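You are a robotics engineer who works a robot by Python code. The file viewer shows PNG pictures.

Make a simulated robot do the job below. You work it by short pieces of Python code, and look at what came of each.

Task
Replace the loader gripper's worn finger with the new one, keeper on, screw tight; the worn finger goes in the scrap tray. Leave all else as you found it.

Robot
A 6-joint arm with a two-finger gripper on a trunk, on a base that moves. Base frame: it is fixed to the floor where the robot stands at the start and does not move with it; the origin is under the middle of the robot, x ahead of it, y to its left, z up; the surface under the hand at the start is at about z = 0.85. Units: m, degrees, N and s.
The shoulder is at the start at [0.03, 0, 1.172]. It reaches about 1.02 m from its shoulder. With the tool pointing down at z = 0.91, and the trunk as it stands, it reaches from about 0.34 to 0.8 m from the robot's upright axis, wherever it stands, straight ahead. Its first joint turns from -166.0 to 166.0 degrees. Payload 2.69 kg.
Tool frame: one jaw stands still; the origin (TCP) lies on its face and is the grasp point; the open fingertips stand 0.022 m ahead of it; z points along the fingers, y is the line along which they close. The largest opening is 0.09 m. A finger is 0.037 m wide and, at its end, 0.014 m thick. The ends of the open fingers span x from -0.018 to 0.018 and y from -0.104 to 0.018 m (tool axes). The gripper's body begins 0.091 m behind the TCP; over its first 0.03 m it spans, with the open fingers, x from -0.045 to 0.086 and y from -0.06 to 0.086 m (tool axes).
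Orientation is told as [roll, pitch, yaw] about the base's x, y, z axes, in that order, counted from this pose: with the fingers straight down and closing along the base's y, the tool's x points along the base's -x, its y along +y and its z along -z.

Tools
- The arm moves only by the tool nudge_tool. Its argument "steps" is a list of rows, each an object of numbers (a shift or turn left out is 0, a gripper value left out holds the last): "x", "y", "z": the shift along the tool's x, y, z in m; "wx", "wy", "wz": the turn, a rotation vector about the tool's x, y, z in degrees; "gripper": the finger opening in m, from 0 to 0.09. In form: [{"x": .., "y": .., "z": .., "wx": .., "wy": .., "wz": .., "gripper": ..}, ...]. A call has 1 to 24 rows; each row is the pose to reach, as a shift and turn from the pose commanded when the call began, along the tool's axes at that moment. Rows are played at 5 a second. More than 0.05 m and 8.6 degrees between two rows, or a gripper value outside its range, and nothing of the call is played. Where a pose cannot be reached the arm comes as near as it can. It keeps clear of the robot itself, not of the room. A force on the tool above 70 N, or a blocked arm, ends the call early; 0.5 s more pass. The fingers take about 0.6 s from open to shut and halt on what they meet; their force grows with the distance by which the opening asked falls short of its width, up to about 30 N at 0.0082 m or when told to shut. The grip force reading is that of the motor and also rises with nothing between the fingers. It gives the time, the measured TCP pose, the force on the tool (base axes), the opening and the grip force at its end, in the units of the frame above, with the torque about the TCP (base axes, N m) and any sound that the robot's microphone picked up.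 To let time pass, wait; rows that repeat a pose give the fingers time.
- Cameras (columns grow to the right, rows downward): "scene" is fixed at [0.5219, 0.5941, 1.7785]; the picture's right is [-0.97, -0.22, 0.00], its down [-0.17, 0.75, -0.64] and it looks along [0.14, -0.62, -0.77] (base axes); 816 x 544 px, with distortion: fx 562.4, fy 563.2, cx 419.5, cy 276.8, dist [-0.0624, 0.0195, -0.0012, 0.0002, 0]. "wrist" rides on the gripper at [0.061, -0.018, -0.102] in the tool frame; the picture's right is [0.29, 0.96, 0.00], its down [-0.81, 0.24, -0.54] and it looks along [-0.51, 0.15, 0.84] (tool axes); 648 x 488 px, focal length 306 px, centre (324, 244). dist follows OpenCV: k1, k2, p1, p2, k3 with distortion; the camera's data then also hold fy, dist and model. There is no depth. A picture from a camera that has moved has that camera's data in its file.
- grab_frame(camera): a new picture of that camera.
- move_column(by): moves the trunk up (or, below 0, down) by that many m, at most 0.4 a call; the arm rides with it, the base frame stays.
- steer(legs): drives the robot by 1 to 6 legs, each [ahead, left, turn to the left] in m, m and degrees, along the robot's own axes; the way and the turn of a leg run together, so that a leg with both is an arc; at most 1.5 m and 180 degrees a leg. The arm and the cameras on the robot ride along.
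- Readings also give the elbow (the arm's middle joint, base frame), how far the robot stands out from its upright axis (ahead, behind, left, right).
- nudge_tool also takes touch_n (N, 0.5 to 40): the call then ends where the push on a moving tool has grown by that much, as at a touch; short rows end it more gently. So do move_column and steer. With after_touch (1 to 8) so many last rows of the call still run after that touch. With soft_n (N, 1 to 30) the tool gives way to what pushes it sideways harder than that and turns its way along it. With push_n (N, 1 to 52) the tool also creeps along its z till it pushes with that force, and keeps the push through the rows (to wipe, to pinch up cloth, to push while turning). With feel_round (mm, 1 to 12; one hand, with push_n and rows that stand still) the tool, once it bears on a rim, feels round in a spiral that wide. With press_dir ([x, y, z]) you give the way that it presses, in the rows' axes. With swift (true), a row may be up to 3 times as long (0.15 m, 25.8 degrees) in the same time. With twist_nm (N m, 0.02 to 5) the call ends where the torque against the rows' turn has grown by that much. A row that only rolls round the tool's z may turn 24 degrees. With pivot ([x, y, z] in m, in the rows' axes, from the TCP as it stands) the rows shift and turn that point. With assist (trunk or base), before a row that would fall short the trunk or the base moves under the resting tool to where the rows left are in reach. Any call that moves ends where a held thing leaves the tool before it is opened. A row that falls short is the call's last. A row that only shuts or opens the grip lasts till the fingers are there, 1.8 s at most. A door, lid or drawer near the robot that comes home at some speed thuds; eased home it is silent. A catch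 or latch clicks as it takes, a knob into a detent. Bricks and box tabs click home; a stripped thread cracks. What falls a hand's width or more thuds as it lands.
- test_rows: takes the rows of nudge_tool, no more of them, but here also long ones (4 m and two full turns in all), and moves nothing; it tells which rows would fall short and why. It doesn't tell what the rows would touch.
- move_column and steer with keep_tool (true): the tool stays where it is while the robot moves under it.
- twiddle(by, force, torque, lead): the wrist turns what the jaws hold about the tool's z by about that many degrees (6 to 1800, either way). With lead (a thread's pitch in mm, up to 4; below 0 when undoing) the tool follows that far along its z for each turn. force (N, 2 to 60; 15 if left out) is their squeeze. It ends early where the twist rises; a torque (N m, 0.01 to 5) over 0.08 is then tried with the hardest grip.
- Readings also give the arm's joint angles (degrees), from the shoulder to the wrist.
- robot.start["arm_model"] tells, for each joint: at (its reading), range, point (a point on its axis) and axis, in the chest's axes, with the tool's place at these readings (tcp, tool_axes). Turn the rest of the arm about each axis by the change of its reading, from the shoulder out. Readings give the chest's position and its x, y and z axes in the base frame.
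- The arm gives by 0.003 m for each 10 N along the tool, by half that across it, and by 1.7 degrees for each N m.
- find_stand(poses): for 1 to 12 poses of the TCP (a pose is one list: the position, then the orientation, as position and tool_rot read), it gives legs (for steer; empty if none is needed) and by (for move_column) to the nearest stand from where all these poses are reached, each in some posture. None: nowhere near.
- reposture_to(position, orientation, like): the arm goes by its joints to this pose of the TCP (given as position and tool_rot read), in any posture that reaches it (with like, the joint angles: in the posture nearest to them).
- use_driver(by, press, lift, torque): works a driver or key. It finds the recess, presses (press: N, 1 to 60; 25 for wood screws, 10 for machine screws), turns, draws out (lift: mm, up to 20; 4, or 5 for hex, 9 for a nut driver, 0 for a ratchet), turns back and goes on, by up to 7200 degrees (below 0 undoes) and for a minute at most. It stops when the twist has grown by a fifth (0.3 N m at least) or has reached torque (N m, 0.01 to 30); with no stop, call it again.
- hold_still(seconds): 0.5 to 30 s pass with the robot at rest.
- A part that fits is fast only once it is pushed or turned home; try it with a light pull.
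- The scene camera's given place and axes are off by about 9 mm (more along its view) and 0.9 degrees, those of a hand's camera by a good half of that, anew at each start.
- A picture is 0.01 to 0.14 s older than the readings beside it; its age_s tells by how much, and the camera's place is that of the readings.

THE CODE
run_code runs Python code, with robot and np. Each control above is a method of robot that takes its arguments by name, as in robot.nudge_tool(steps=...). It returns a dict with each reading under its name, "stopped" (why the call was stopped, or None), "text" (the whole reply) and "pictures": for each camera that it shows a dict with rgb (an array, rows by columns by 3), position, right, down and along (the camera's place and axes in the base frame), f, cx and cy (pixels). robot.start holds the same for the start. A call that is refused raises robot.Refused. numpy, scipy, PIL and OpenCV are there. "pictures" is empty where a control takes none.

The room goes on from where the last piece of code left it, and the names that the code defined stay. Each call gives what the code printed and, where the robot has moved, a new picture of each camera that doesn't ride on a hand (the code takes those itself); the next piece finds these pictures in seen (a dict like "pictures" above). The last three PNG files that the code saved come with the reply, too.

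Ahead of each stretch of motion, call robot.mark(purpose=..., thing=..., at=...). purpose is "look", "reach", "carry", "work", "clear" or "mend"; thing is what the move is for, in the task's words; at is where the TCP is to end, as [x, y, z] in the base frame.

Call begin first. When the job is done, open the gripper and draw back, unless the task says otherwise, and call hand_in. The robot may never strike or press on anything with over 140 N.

Request:
begin()

```text
The code runs in /workdir/runs/start0.
time_s: 0.0
position: [0.46, -0.0308, 1.2079]
tool_rot: [0.0, 0.2, 0.0]
wrist_force: [0.1, -0.7, -1.2]
torque: [0.02, 0.0, 0.03]
grip_width: 0.0899
grip_force: 0.0
joint angles: [4.2, 4.7, 0.0, 110.6, 0.0, 64.6, -4.2]
elbow: [0.1015, -0.0027, 1.5737]
trunk travel left (down, up): [-0.24, 0.3]
robot x, y, heading: [0.0008, -0.0006, -0.2]
stands out: [0.513, 0.27, 0.27, 0.27]
chest position: [0.0021, -0.0001, 1.1701]
chest axes: [[1.0, 0.0, -0.0021], [0.0, 1.0, 0.0001], [0.0021, -0.0001, 1.0]]
at 0 s; pictures: scene
```

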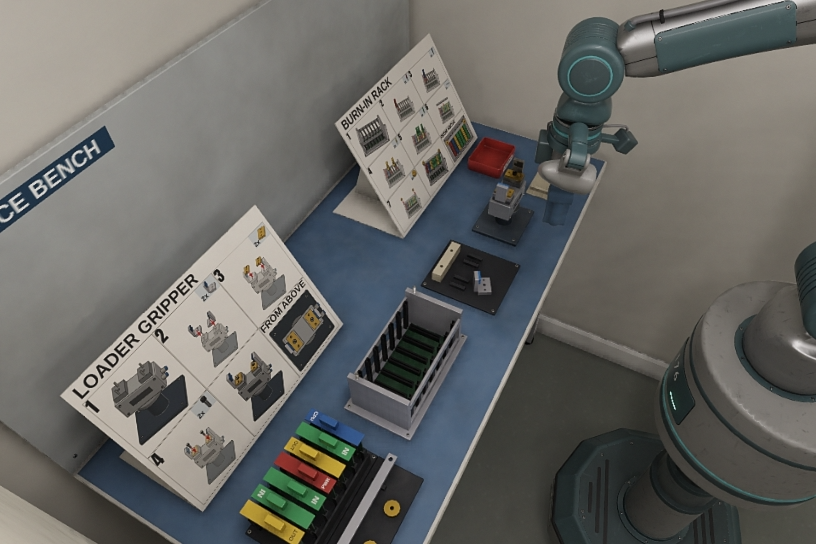

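```python
from PIL import Image
import cv2
print(robot.start.keys())
print(robot.start['arm_model'])
s=robot.grab_frame(camera='scene'); w=robot.grab_frame(camera='wrist')
S=s['pictures']['scene']; W=w['pictures']['wrist']
print({k:v for k,v in S.items() if k!='rgb'}); print({k:v for k,v in W.items() if k!='rgb'})
def crop(P,box,sc,name):
    im=Image.fromarray(P['rgb'] if isinstance(P,dict) else P).crop(box)
    im=im.resize((int(im.width*sc),int(im.height*sc)),Image.LANCZOS); im.save(name)
crop(S,(400,120,620,330),5,'a.png')
crop(S,(50,190,360,520),3.5,'b.png')
crop(W,(0,0,648,488),2,'c.png')
```

```text
dict_keys(['stopped', 'text', 'time_s', 'position', 'tool_rot', 'wrist_force', 'torque', 'grip_width', 'grip_force', 'joint angles', 'elbow', 'trunk travel left (down, up)', 'robot x, y, heading', 'stands out', 'chest position', 'chest axes', 'pictures', 'arm_model'])
{'at': [4.18, 4.7, 0.0, 110.61, 0.0, 64.62, -4.18], 'range': [[-164.0, 164.0], [-84.0, 118.0], [0.0, 0.0], [2.0, 147.0], [-164.0, 164.0], [-115.0, 115.0], [-172.0, 172.0]], 'point': [[0.0279, 0.0001, -0.1724], [0.0276, 0.0002, 0.0007], [0.0373, -0.0005, 0.122], [0.0992, -0.0051, 0.4019], [0.2241, -0.0142, 0.3867], [0.4539, -0.031, 0.2783], [0.4541, -0.031, 0.2083]], 'axis': [[0.0021, -0.0001, -1.0], [0.0728, 0.9973, 0.0], [0.0, 0.0, 0.0], [0.0728, 0.9973, 0.0], [0.9025, -0.0659, -0.4256], [0.0728, 0.9973, 0.0], [0.0032, -0.0003, -1.0]], 'slides': [False, False, False, False, False, False, False], 'tcp': [0.4546, -0.031, 0.0403], 'tool_axes': [[-1.0, -0.0001, -0.0032], [-0.0001, 1.0, -0.0003], [0.0032, -0.0003, -1.0]]}
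{'position': array([0.5219, 0.5941, 1.7785]), 'right': array([-0.9744, -0.2248,  0.    ]), 'down': array([-0.1726,  0.7484, -0.6404]), 'along': array([ 0.1439, -0.6241, -0.768 ]), 'f': 562.4, 'cx': 419.5, 'cy': 276.8, 'fy': 563.2, 'dist': array([-0.0624,  0.0195, -0.0012,  0.0002,  0.    ]), 'model': 'radial', 'age_s': 0.027}
{'position': array([ 0.3986, -0.0511,  1.3114]), 'right': array([-0.287 ,  0.958 ,  0.0013]), 'down': array([0.8093, 0.2417, 0.5353]), 'along': array([ 0.5125,  0.1547, -0.8447]), 'f': 306.5, 'cx': 324.0, 'cy': 244.0, 'age_s': 0.052}
at 0 s; pictures: a.png, b.png, c.png
```

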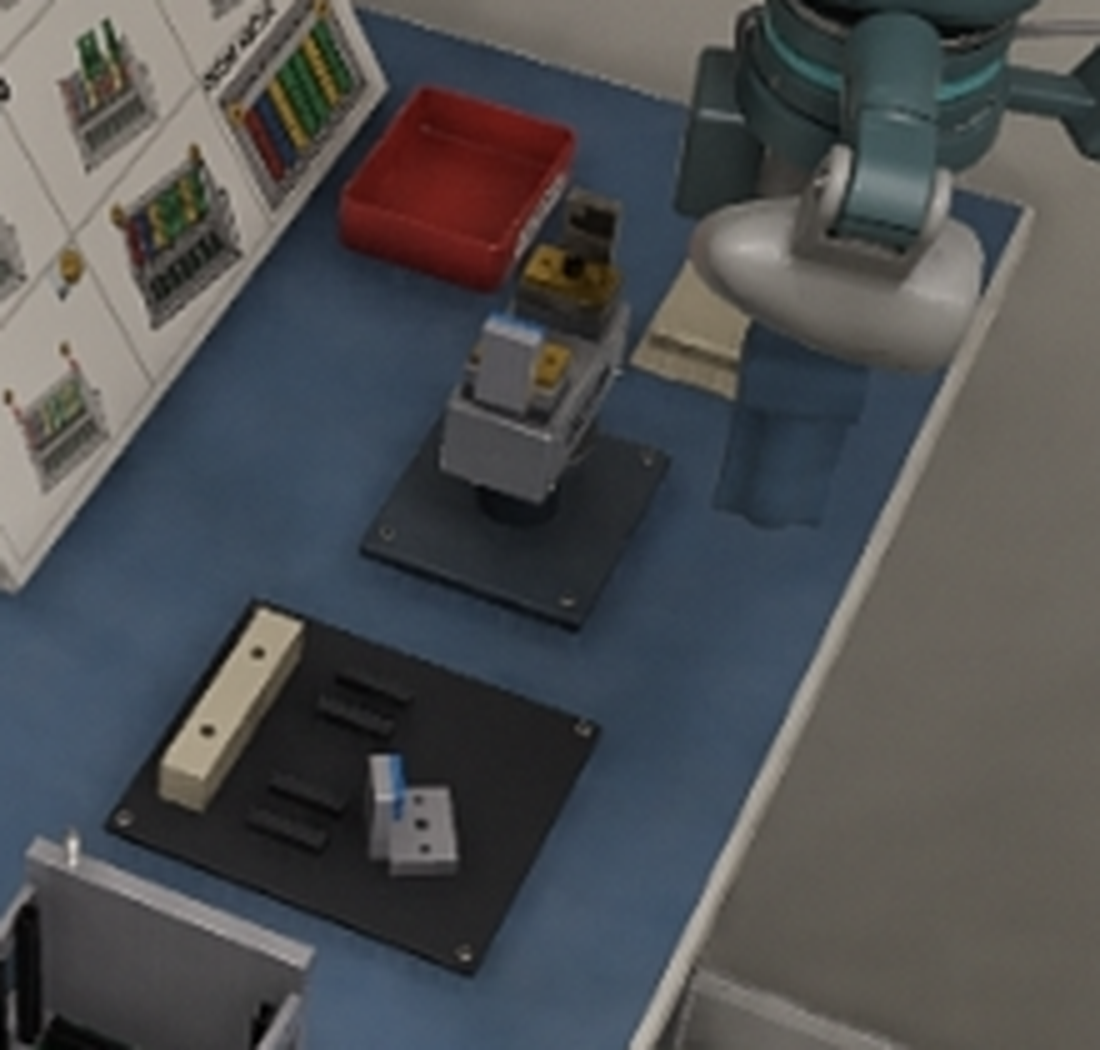

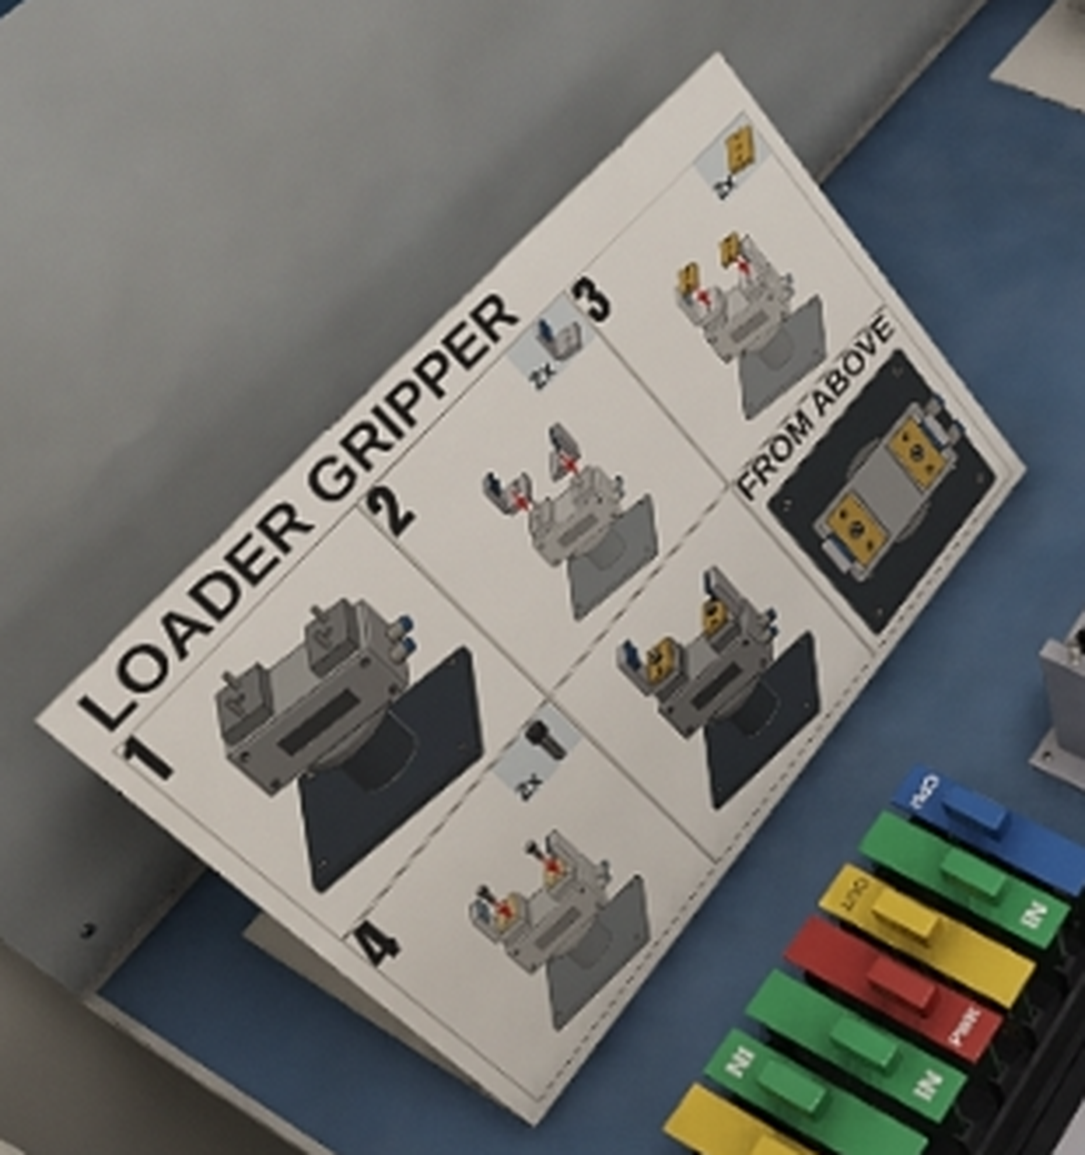

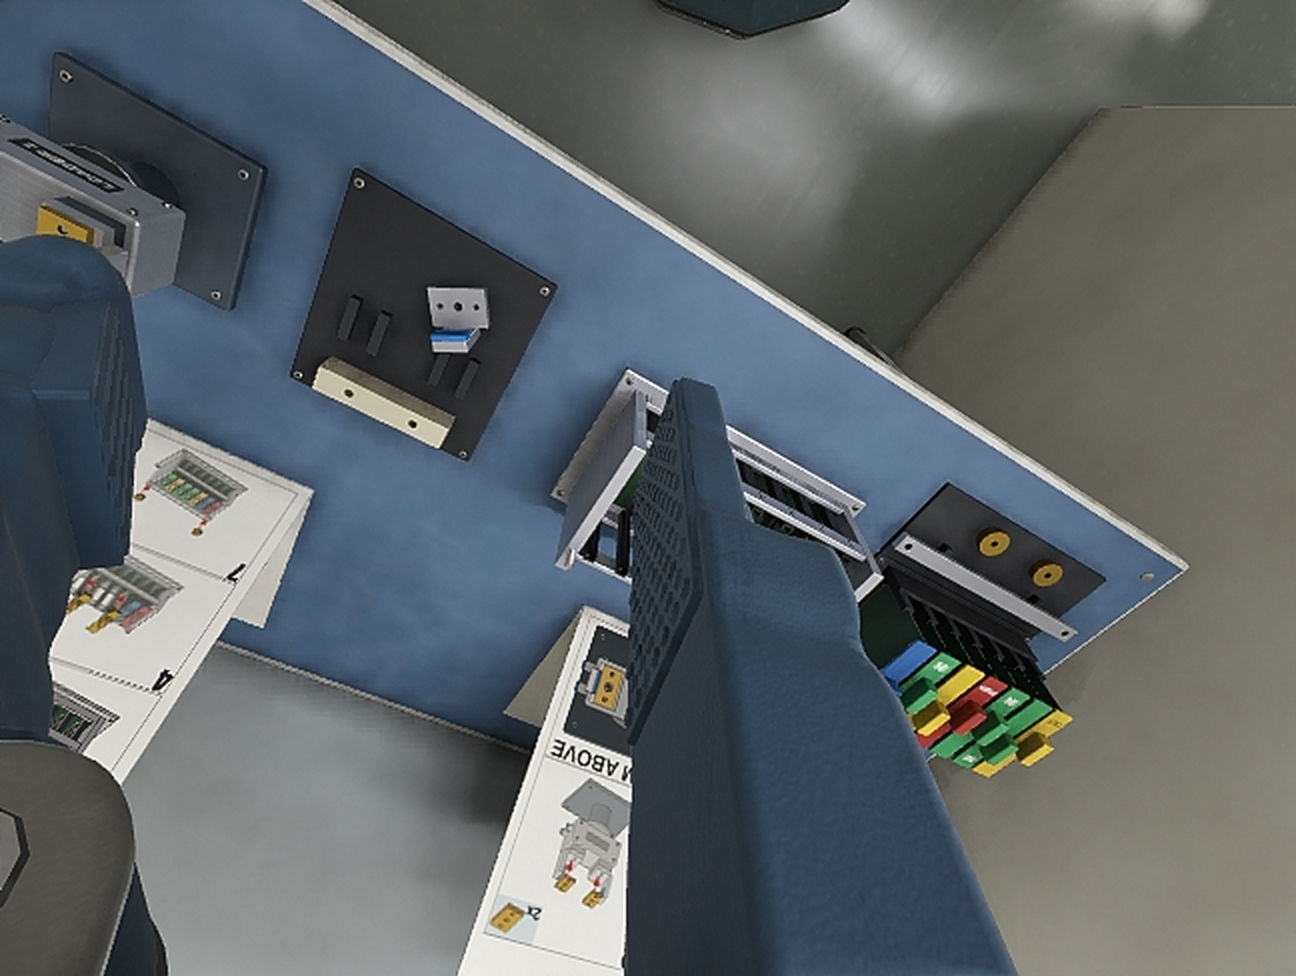

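```python
from scipy.spatial.transform import Rotation as Rot
def ray(P,u,v):
    if 'dist' in P:
        K=np.array([[P['f'],0,P['cx']],[0,P['fy'],P['cy']],[0,0,1]])
        x,y=cv2.undistortPoints(np.array([[[u,v]]],float),K,np.array(P['dist']))[0,0]
    else:
        x,y=(u-P['cx'])/P['f'],(v-P['cy'])/P['f']
    d=np.array(P['along'])+x*np.array(P['right'])+y*np.array(P['down'])
    return np.array(P['position']),d/np.linalg.norm(d)
def onz(P,u,v,z):
    o,d=ray(P,u,v); return o+d*(z-o[2])/d[2]
def proj(P,X):
    q=np.array(X)-P['position']; x,y,z=q@P['right'],q@P['down'],q@P['along']; x/=z;y/=z
    if 'dist' in P:
        k1,k2,p1,p2,k3=P['dist']; r=x*x+y*y; c=1+k1*r+k2*r*r
        x,y=x*c+2*p1*x*y+p2*(r+2*x*x), y*c+p1*(r+2*y*y)+2*p2*x*y
        return np.array([P['f']*x+P['cx'],P['fy']*y+P['cy']])
    return np.array([P['f']*x+P['cx'],P['f']*y+P['cy']])
def tri(obs):
    A=np.zeros((3,3));b=np.zeros(3);rs=[]
    for P,u,v in obs:
        o,d=ray(P,u,v);M=np.eye(3)-np.outer(d,d);A+=M;b+=M@o;rs.append((o,M))
    X=np.linalg.solve(A,b)
    return X.round(4),[round(float(np.linalg.norm(M@(X-o))),4) for o,M in rs]
np.set_printoptions(suppress=True,precision=4)
W0=W;S0=S
def sa(x,y):return (S0,400+x/5,120+y/5)
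def wc(x,y):return (W0,x/2,y/2)
for n,a,b in [('kit screw near-right',(584,728),(359,183)),('kit near-left',(465,953),(545,291)),('kit far left',(124,820),(463,454)),('base near left',(567,601),(244,174)),('base near right',(648,459),(65,76)),('base far left',(387,532),(216,296)),('hole1',(258,653),(348,393)),('hole2',(207,731),(413,425)),('newf hole',(421,824),(458,307)),('keeper L hole',(551,366),(62,231))]:
    print(n,tri([sa(*a),wc(*b)]))
for n,a,z in [('tray',(460,180),.88),('cream',(680,350),.86),('screw',(573,262),.97)]:
    print(n,onz(*sa(*a),z))
# mean scene picture
acc=np.mean([robot.grab_frame(camera='scene')['pictures']['scene']['rgb'].astype(float) for i in range(8)],0).astype(np.uint8)
crop(acc,(460,130,570,250),9,'a.png')
crop(acc,(240,270,350,380),9,'b.png')
crop(acc,(100,340,220,460),9,'c.png')
```

```text
kit screw near-right (array([ 0.4954, -0.2148,  0.8766]), [0.001, 0.001])
kit near-left (array([ 0.5282, -0.0873,  0.8749]), [0.0005, 0.0005])
kit far left (array([ 0.6764, -0.1252,  0.873 ]), [0.0001, 0.0001])
base near left (array([ 0.5109, -0.2841,  0.879 ]), [0.0017, 0.0017])
base near right (array([ 0.4856, -0.3793,  0.8823]), [0.0013, 0.0013])
base far left (array([ 0.5952, -0.3049,  0.8824]), [0.0015, 0.0015])
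hole1 (array([ 0.6367, -0.2099,  0.894 ]), [0.0009, 0.0009])
hole2 (array([ 0.649 , -0.1615,  0.8947]), [0.0008, 0.0008])
newf hole (array([ 0.5549, -0.1431,  0.8815]), [0.001, 0.001])
keeper L hole (array([ 0.5357, -0.3149,  0.9851]), [0.0009, 0.0009])
tray [ 0.6003 -0.5666  0.88  ]
cream [ 0.478  -0.4858  0.86  ]
screw [ 0.5352 -0.4043  0.97  ]
at 0 s; pictures: a.png, b.png, c.png
```

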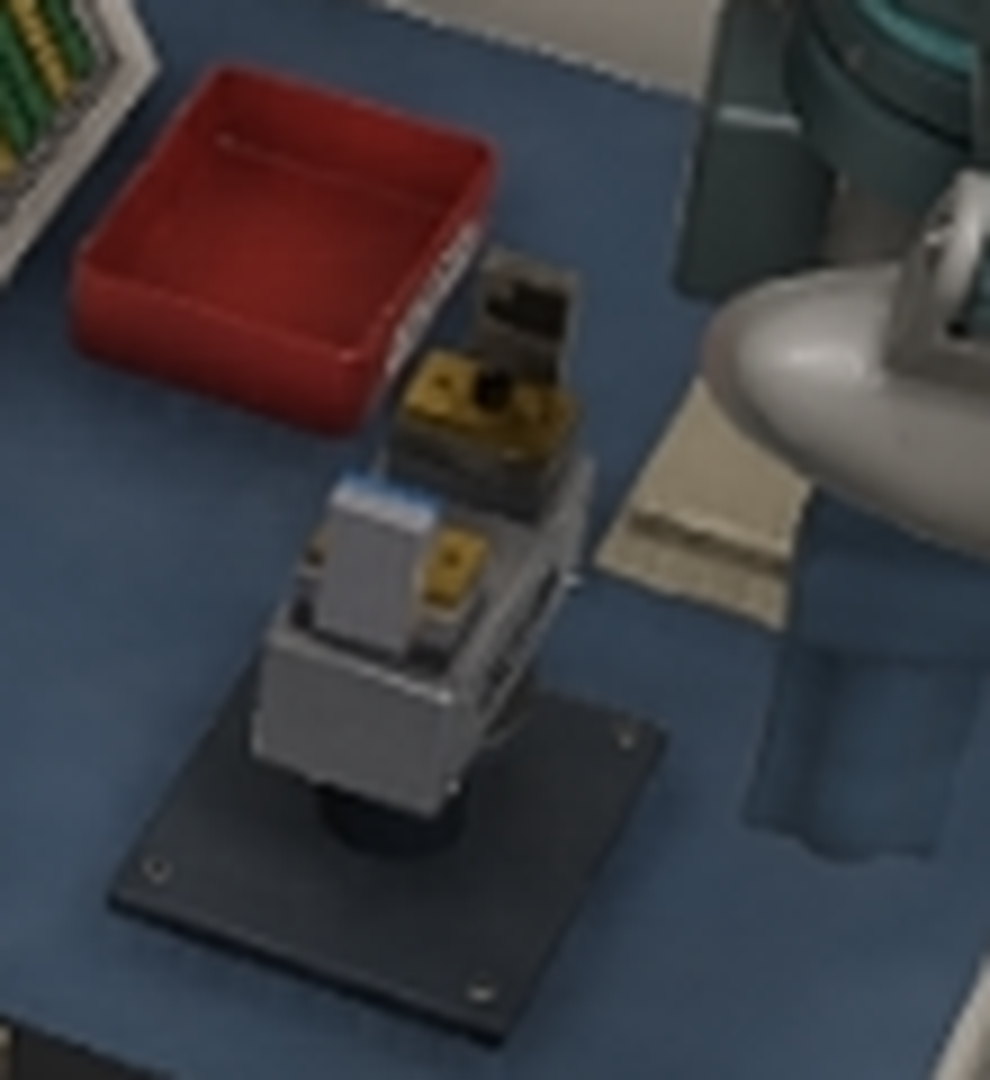

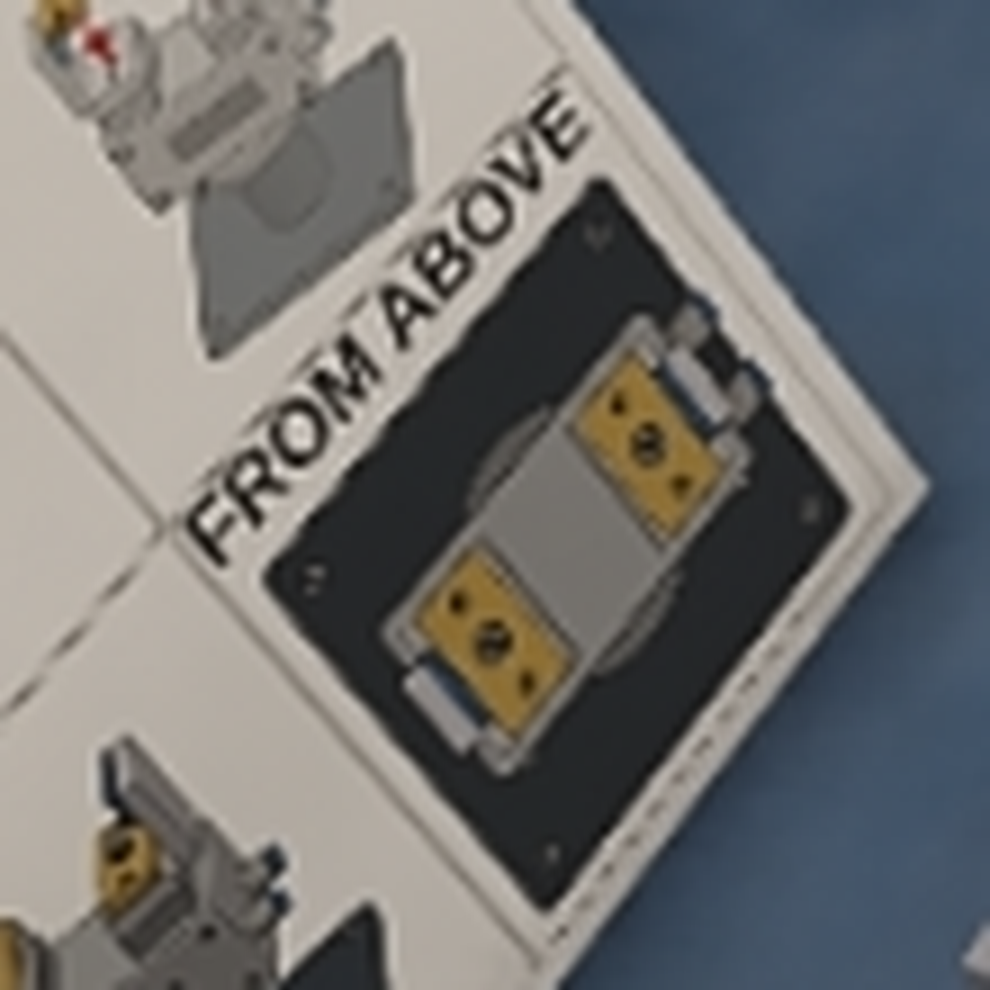

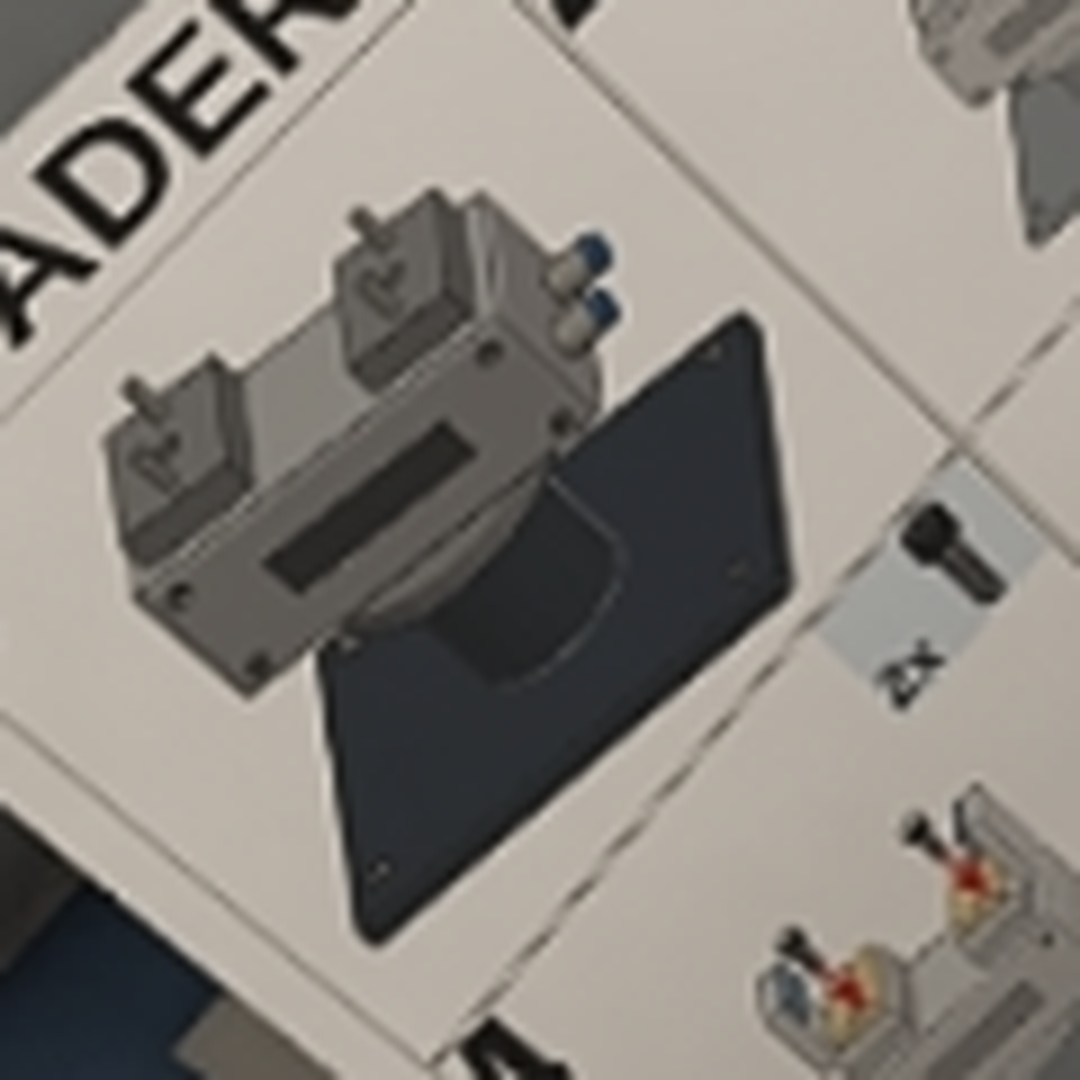

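```python
R0=np.diag([-1.,1,-1])
def RM(rpy): return Rot.from_euler('xyz',rpy,degrees=True).as_matrix()@R0
def RPY(R): return Rot.from_matrix(R@R0.T).as_euler('xyz',degrees=True)
last=robot.start
cmd={'p':np.array(last['position'],float),'R':RM(last['tool_rot']),'g':0.09}
def show(r):
    print({k:r.get(k) for k in ['stopped','time_s','position','tool_rot','wrist_force','torque','grip_width','grip_force','joint angles']})
def mkrows(poses):
    rows=[]
    for p,R,g in poses:
        d=cmd['R'].T@(np.array(p)-cmd['p']); w=Rot.from_matrix(cmd['R'].T@R).as_rotvec(degrees=True)
        row=dict(x=d[0],y=d[1],z=d[2],wx=w[0],wy=w[1],wz=w[2])
        if g is not None: row['gripper']=g
        rows.append({k:float(v) for k,v in row.items()})
    return rows
def line(p,R,g=None,step=0.035,astep=7.5,p0=None,R0_=None,g0=None,n=None):
    p0=cmd['p'] if p0 is None else np.array(p0); Ra=cmd['R'] if R0_ is None else R0_
    g0=cmd['g'] if g0 is None else g0
    p=np.array(p,float); w=Rot.from_matrix(Ra.T@R).as_rotvec()
    if n is None: n=int(max(1,np.ceil(np.linalg.norm(p-p0)/step),np.ceil(np.degrees(np.linalg.norm(w))/astep)))
    return [(p0+(p-p0)*t,Ra@Rot.from_rotvec(w*t).as_matrix(),g) for t in np.arange(1,n+1)/n]
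def sync(r):
    global last
    last=r; cmd['p']=np.array(r['position'],float); cmd['R']=RM(r['tool_rot'])
def play(poses,full=False,**kw):
    global last
    r=robot.nudge_tool(steps=mkrows(poses),**kw); last=r
    if r['stopped'] or 'push_n' in kw or 'soft_n' in kw: sync(r)
    else: cmd['p']=np.array(poses[-1][0],float); cmd['R']=poses[-1][1]
    for q in poses:
        if q[2] is not None: cmd['g']=q[2]
    if full: print(r['text'])
    else: show(r)
    return r
def go(p,rpy=None,g=None,step=0.035,n=None,**kw):
    return play(line(p,cmd['R'] if rpy is None else RM(rpy),g,step,n=n),**kw)
def snap(cam='wrist',n=4):
    Ps=[robot.grab_frame(camera=cam)['pictures'][cam] for i in range(n)]
    P=dict(Ps[-1]); P['rgb']=np.mean([p['rgb'].astype(float) for p in Ps],0).round().astype(np.uint8)
    P['tcp']=np.array(last['position']);P['rpy']=np.array(last['tool_rot'])
    return P
robot.mark(purpose='reach',thing="worn finger's screw",at=[0.51,-0.35,1.13])
r=go([0.51,-0.35,1.13],[0,0,-14.5],full=True)
W1=snap(); S1=snap('scene')
crop(W1,(0,0,648,488),2,'a.png'); crop(S1,(460,130,600,250),8,'b.png')
```

```text
time_s: 3.2
position: [0.5097, -0.3514, 1.1332]
tool_rot: [0.2, 0.0, -14.6]
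wrist_force: [-0.2, 0.1, -0.1]
torque: [0.0, -0.01, 0.01]
grip_width: 0.0899
grip_force: 0.1
joint angles: [36.2, 29.8, 0.0, 86.4, 0.2, 63.6, -21.7]
elbow: [0.2214, -0.1385, 1.5056]
joints allow a turn about the tool's z of: [190.0, -150.0]
trunk travel left (down, up): [-0.24, 0.3]
robot x, y, heading: [0.0008, -0.0006, -0.2]
stands out: [0.576, 0.27, 0.27, 0.458]
chest position: [0.003, -0.0017, 1.1719]
chest axes: [[1.0, 0.0, -0.0027], [0.0001, 1.0, 0.0016], [0.0027, -0.0016, 1.0]]
at 3 s; pictures: scene, a.png, b.png
```

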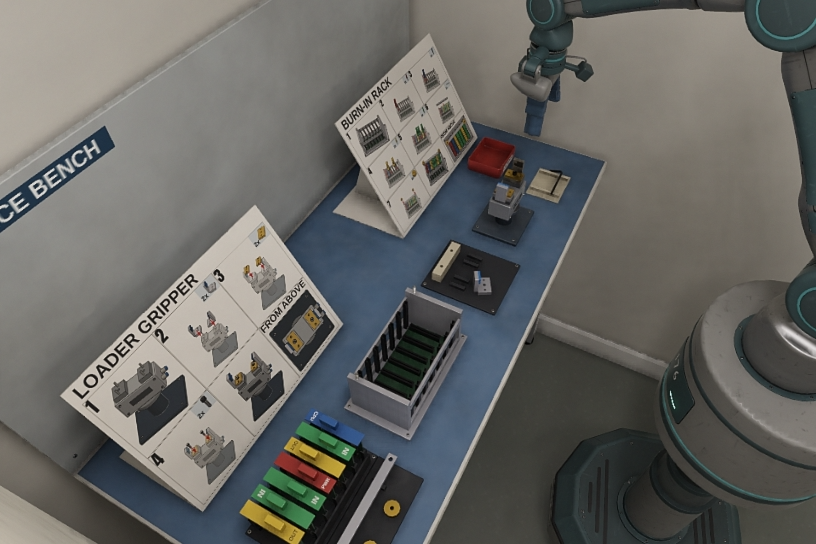

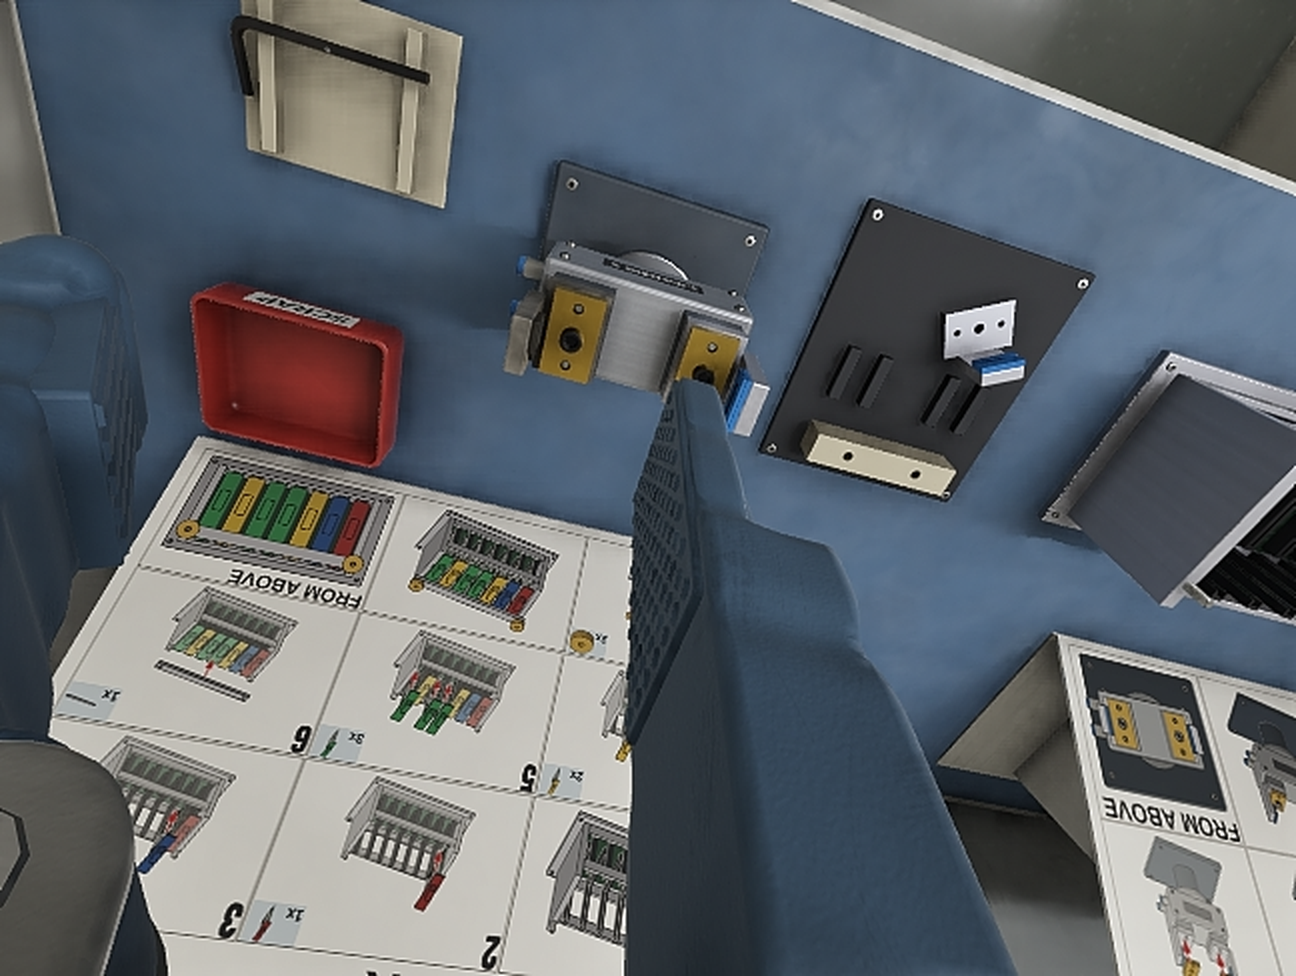

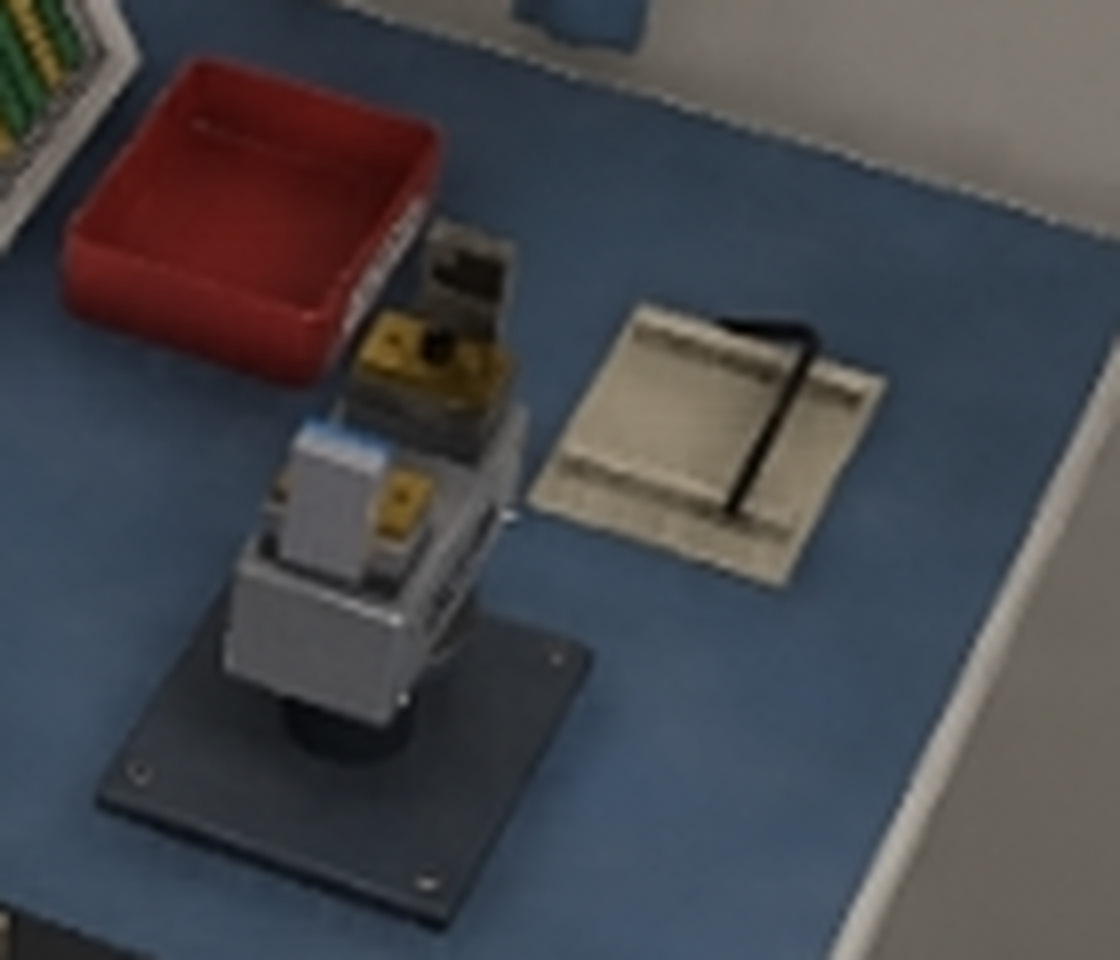

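```python
W1=snap(n=10)
crop(W1,(245,105,395,225),8,'a.png'); crop(W1,(105,0,245,115),8,'b.png'); crop(W1,(375,90,555,260),6,'c.png')
```

```text
at 3 s; pictures: a.png, b.png, c.png
```

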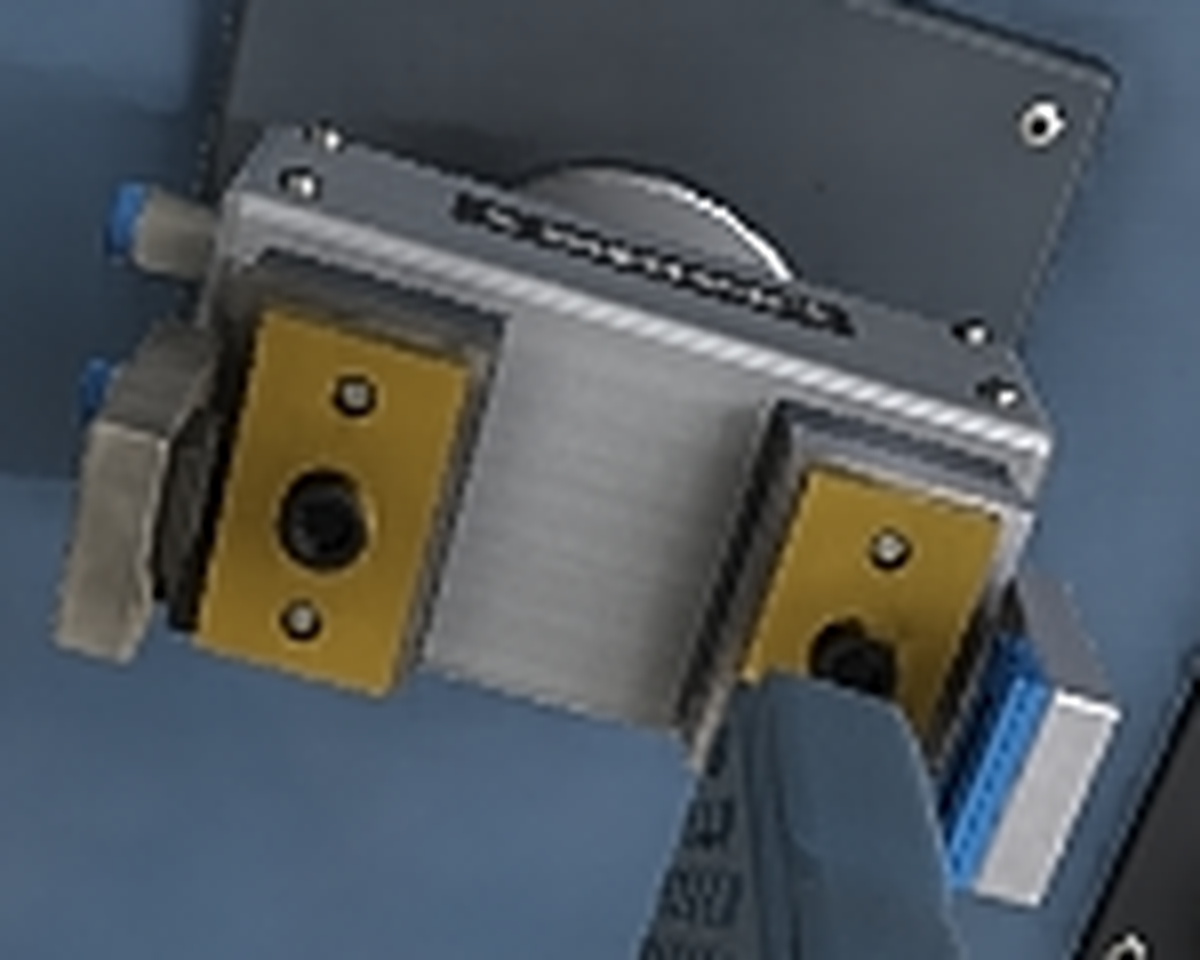

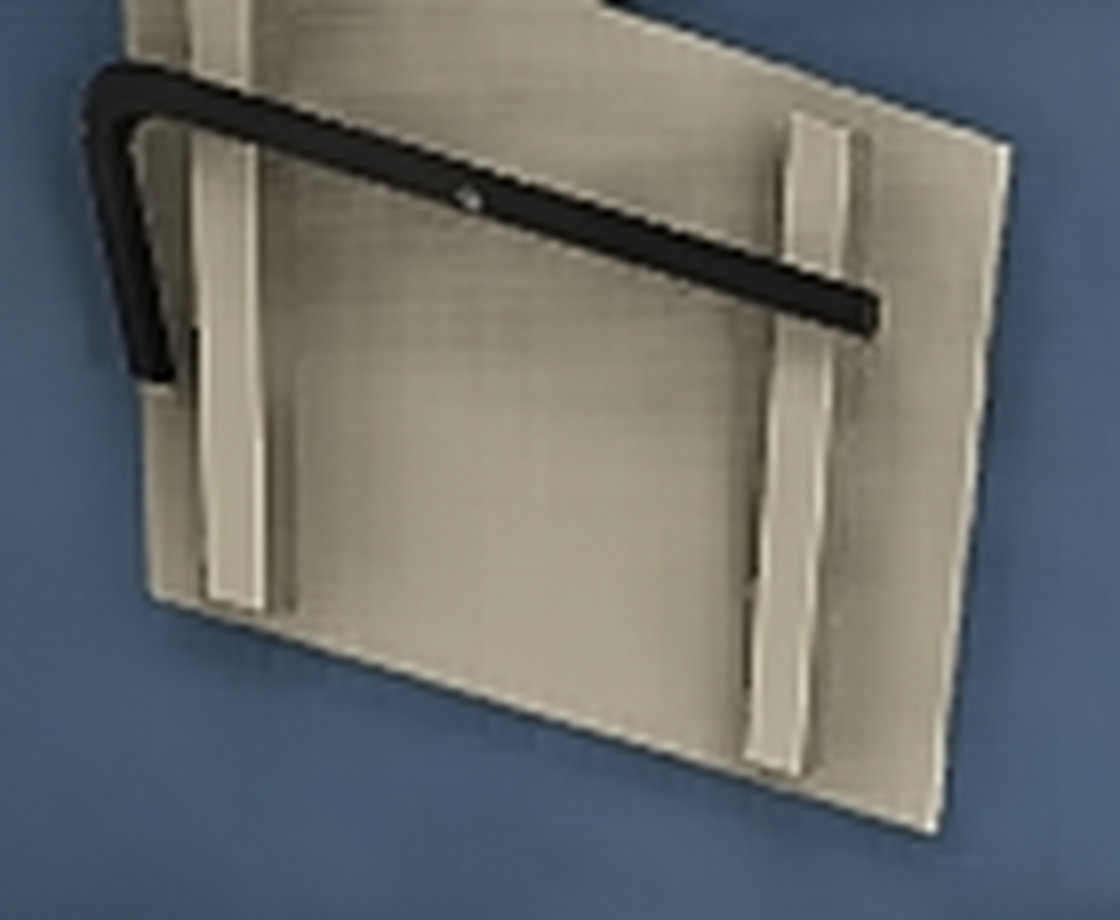

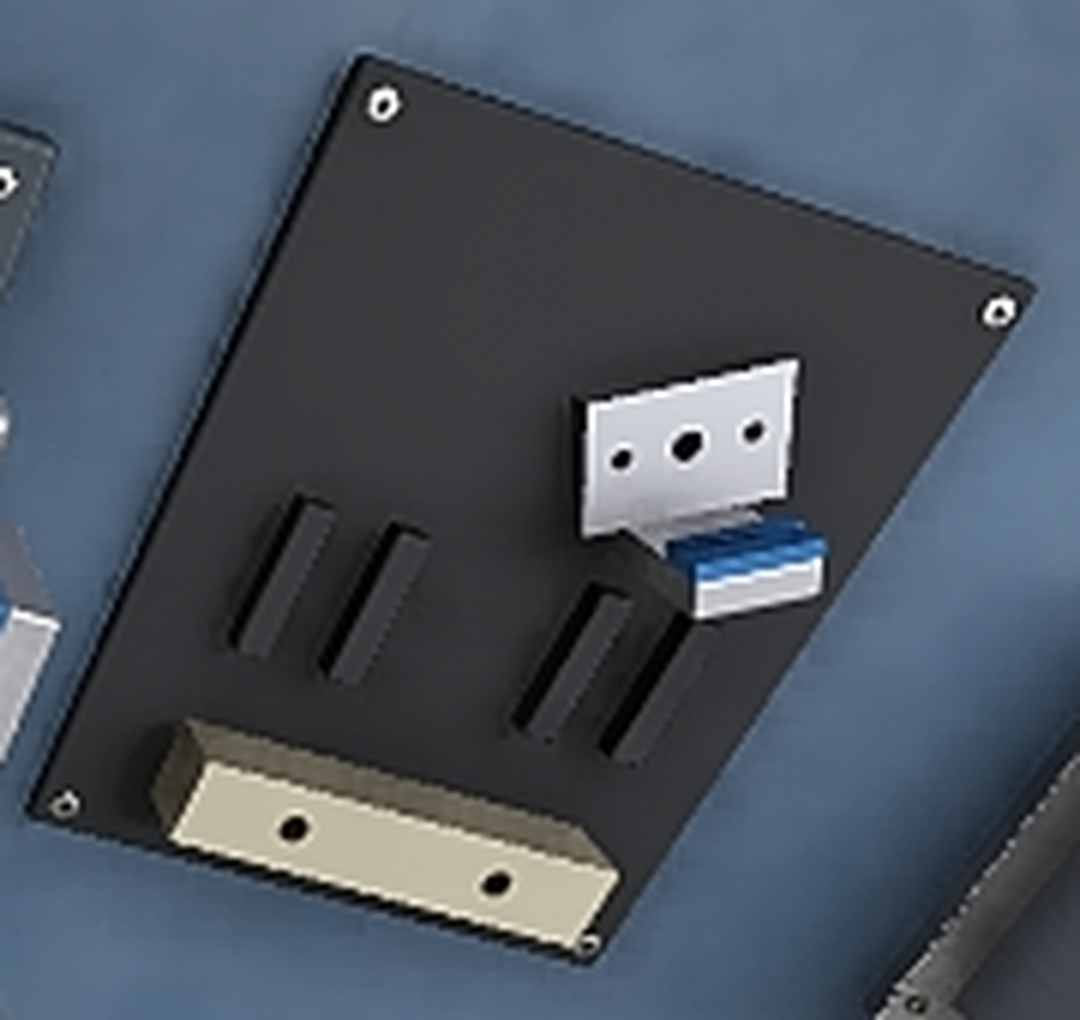

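```python
W0['tcp']=np.array(robot.start['position']);W0['rpy']=np.array(robot.start['tool_rot'])
def camR(P): return np.array([P['right'],P['down'],P['along']]).T
for P in (W0,W1):
    R=RM(P['rpy']); print(R.T@(P['position']-P['tcp'])); print((R.T@camR(P)).T)
g=robot.grab_frame(camera='wrist'); print(g['text']); print(g['pictures']['wrist']['position'],W1['position'])
print(robot.start['text'])
```

```text
[ 0.0618 -0.0203 -0.1033]
[[ 0.287   0.958  -0.0003]
 [-0.8074  0.2417 -0.5381]
 [-0.5154  0.1547  0.8429]]
[ 0.0608 -0.018  -0.1039]
[[ 0.2878  0.9577  0.002 ]
 [-0.8084  0.2441 -0.5358]
 [-0.5136  0.1525  0.8443]]
taken
[ 0.4462 -0.3538  1.237 ] [ 0.4462 -0.3538  1.237 ]
time_s: 0.0
position: [0.46, -0.0308, 1.2079]
tool_rot: [0.0, 0.2, 0.0]
wrist_force: [0.1, -0.7, -1.2]
torque: [0.02, 0.0, 0.03]
grip_width: 0.0899
grip_force: 0.0
joint angles: [4.2, 4.7, 0.0, 110.6, 0.0, 64.6, -4.2]
elbow: [0.1015, -0.0027, 1.5737]
trunk travel left (down, up): [-0.24, 0.3]
robot x, y, heading: [0.0008, -0.0006, -0.2]
stands out: [0.513, 0.27, 0.27, 0.27]
chest position: [0.0021, -0.0001, 1.1701]
chest axes: [[1.0, 0.0, -0.0021], [0.0, 1.0, 0.0001], [0.0021, -0.0001, 1.0]]
at 3 s; pictures: none, as the robot has not moved
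```

```python
crop(W0,(0,15,150,165),7,'a.png'); crop(W0,(135,75,295,240),7,'b.png'); crop(S1,(410,225,530,325),9,'c.png')
```

```text
at 3 s; pictures: a.png, b.png, c.png
```

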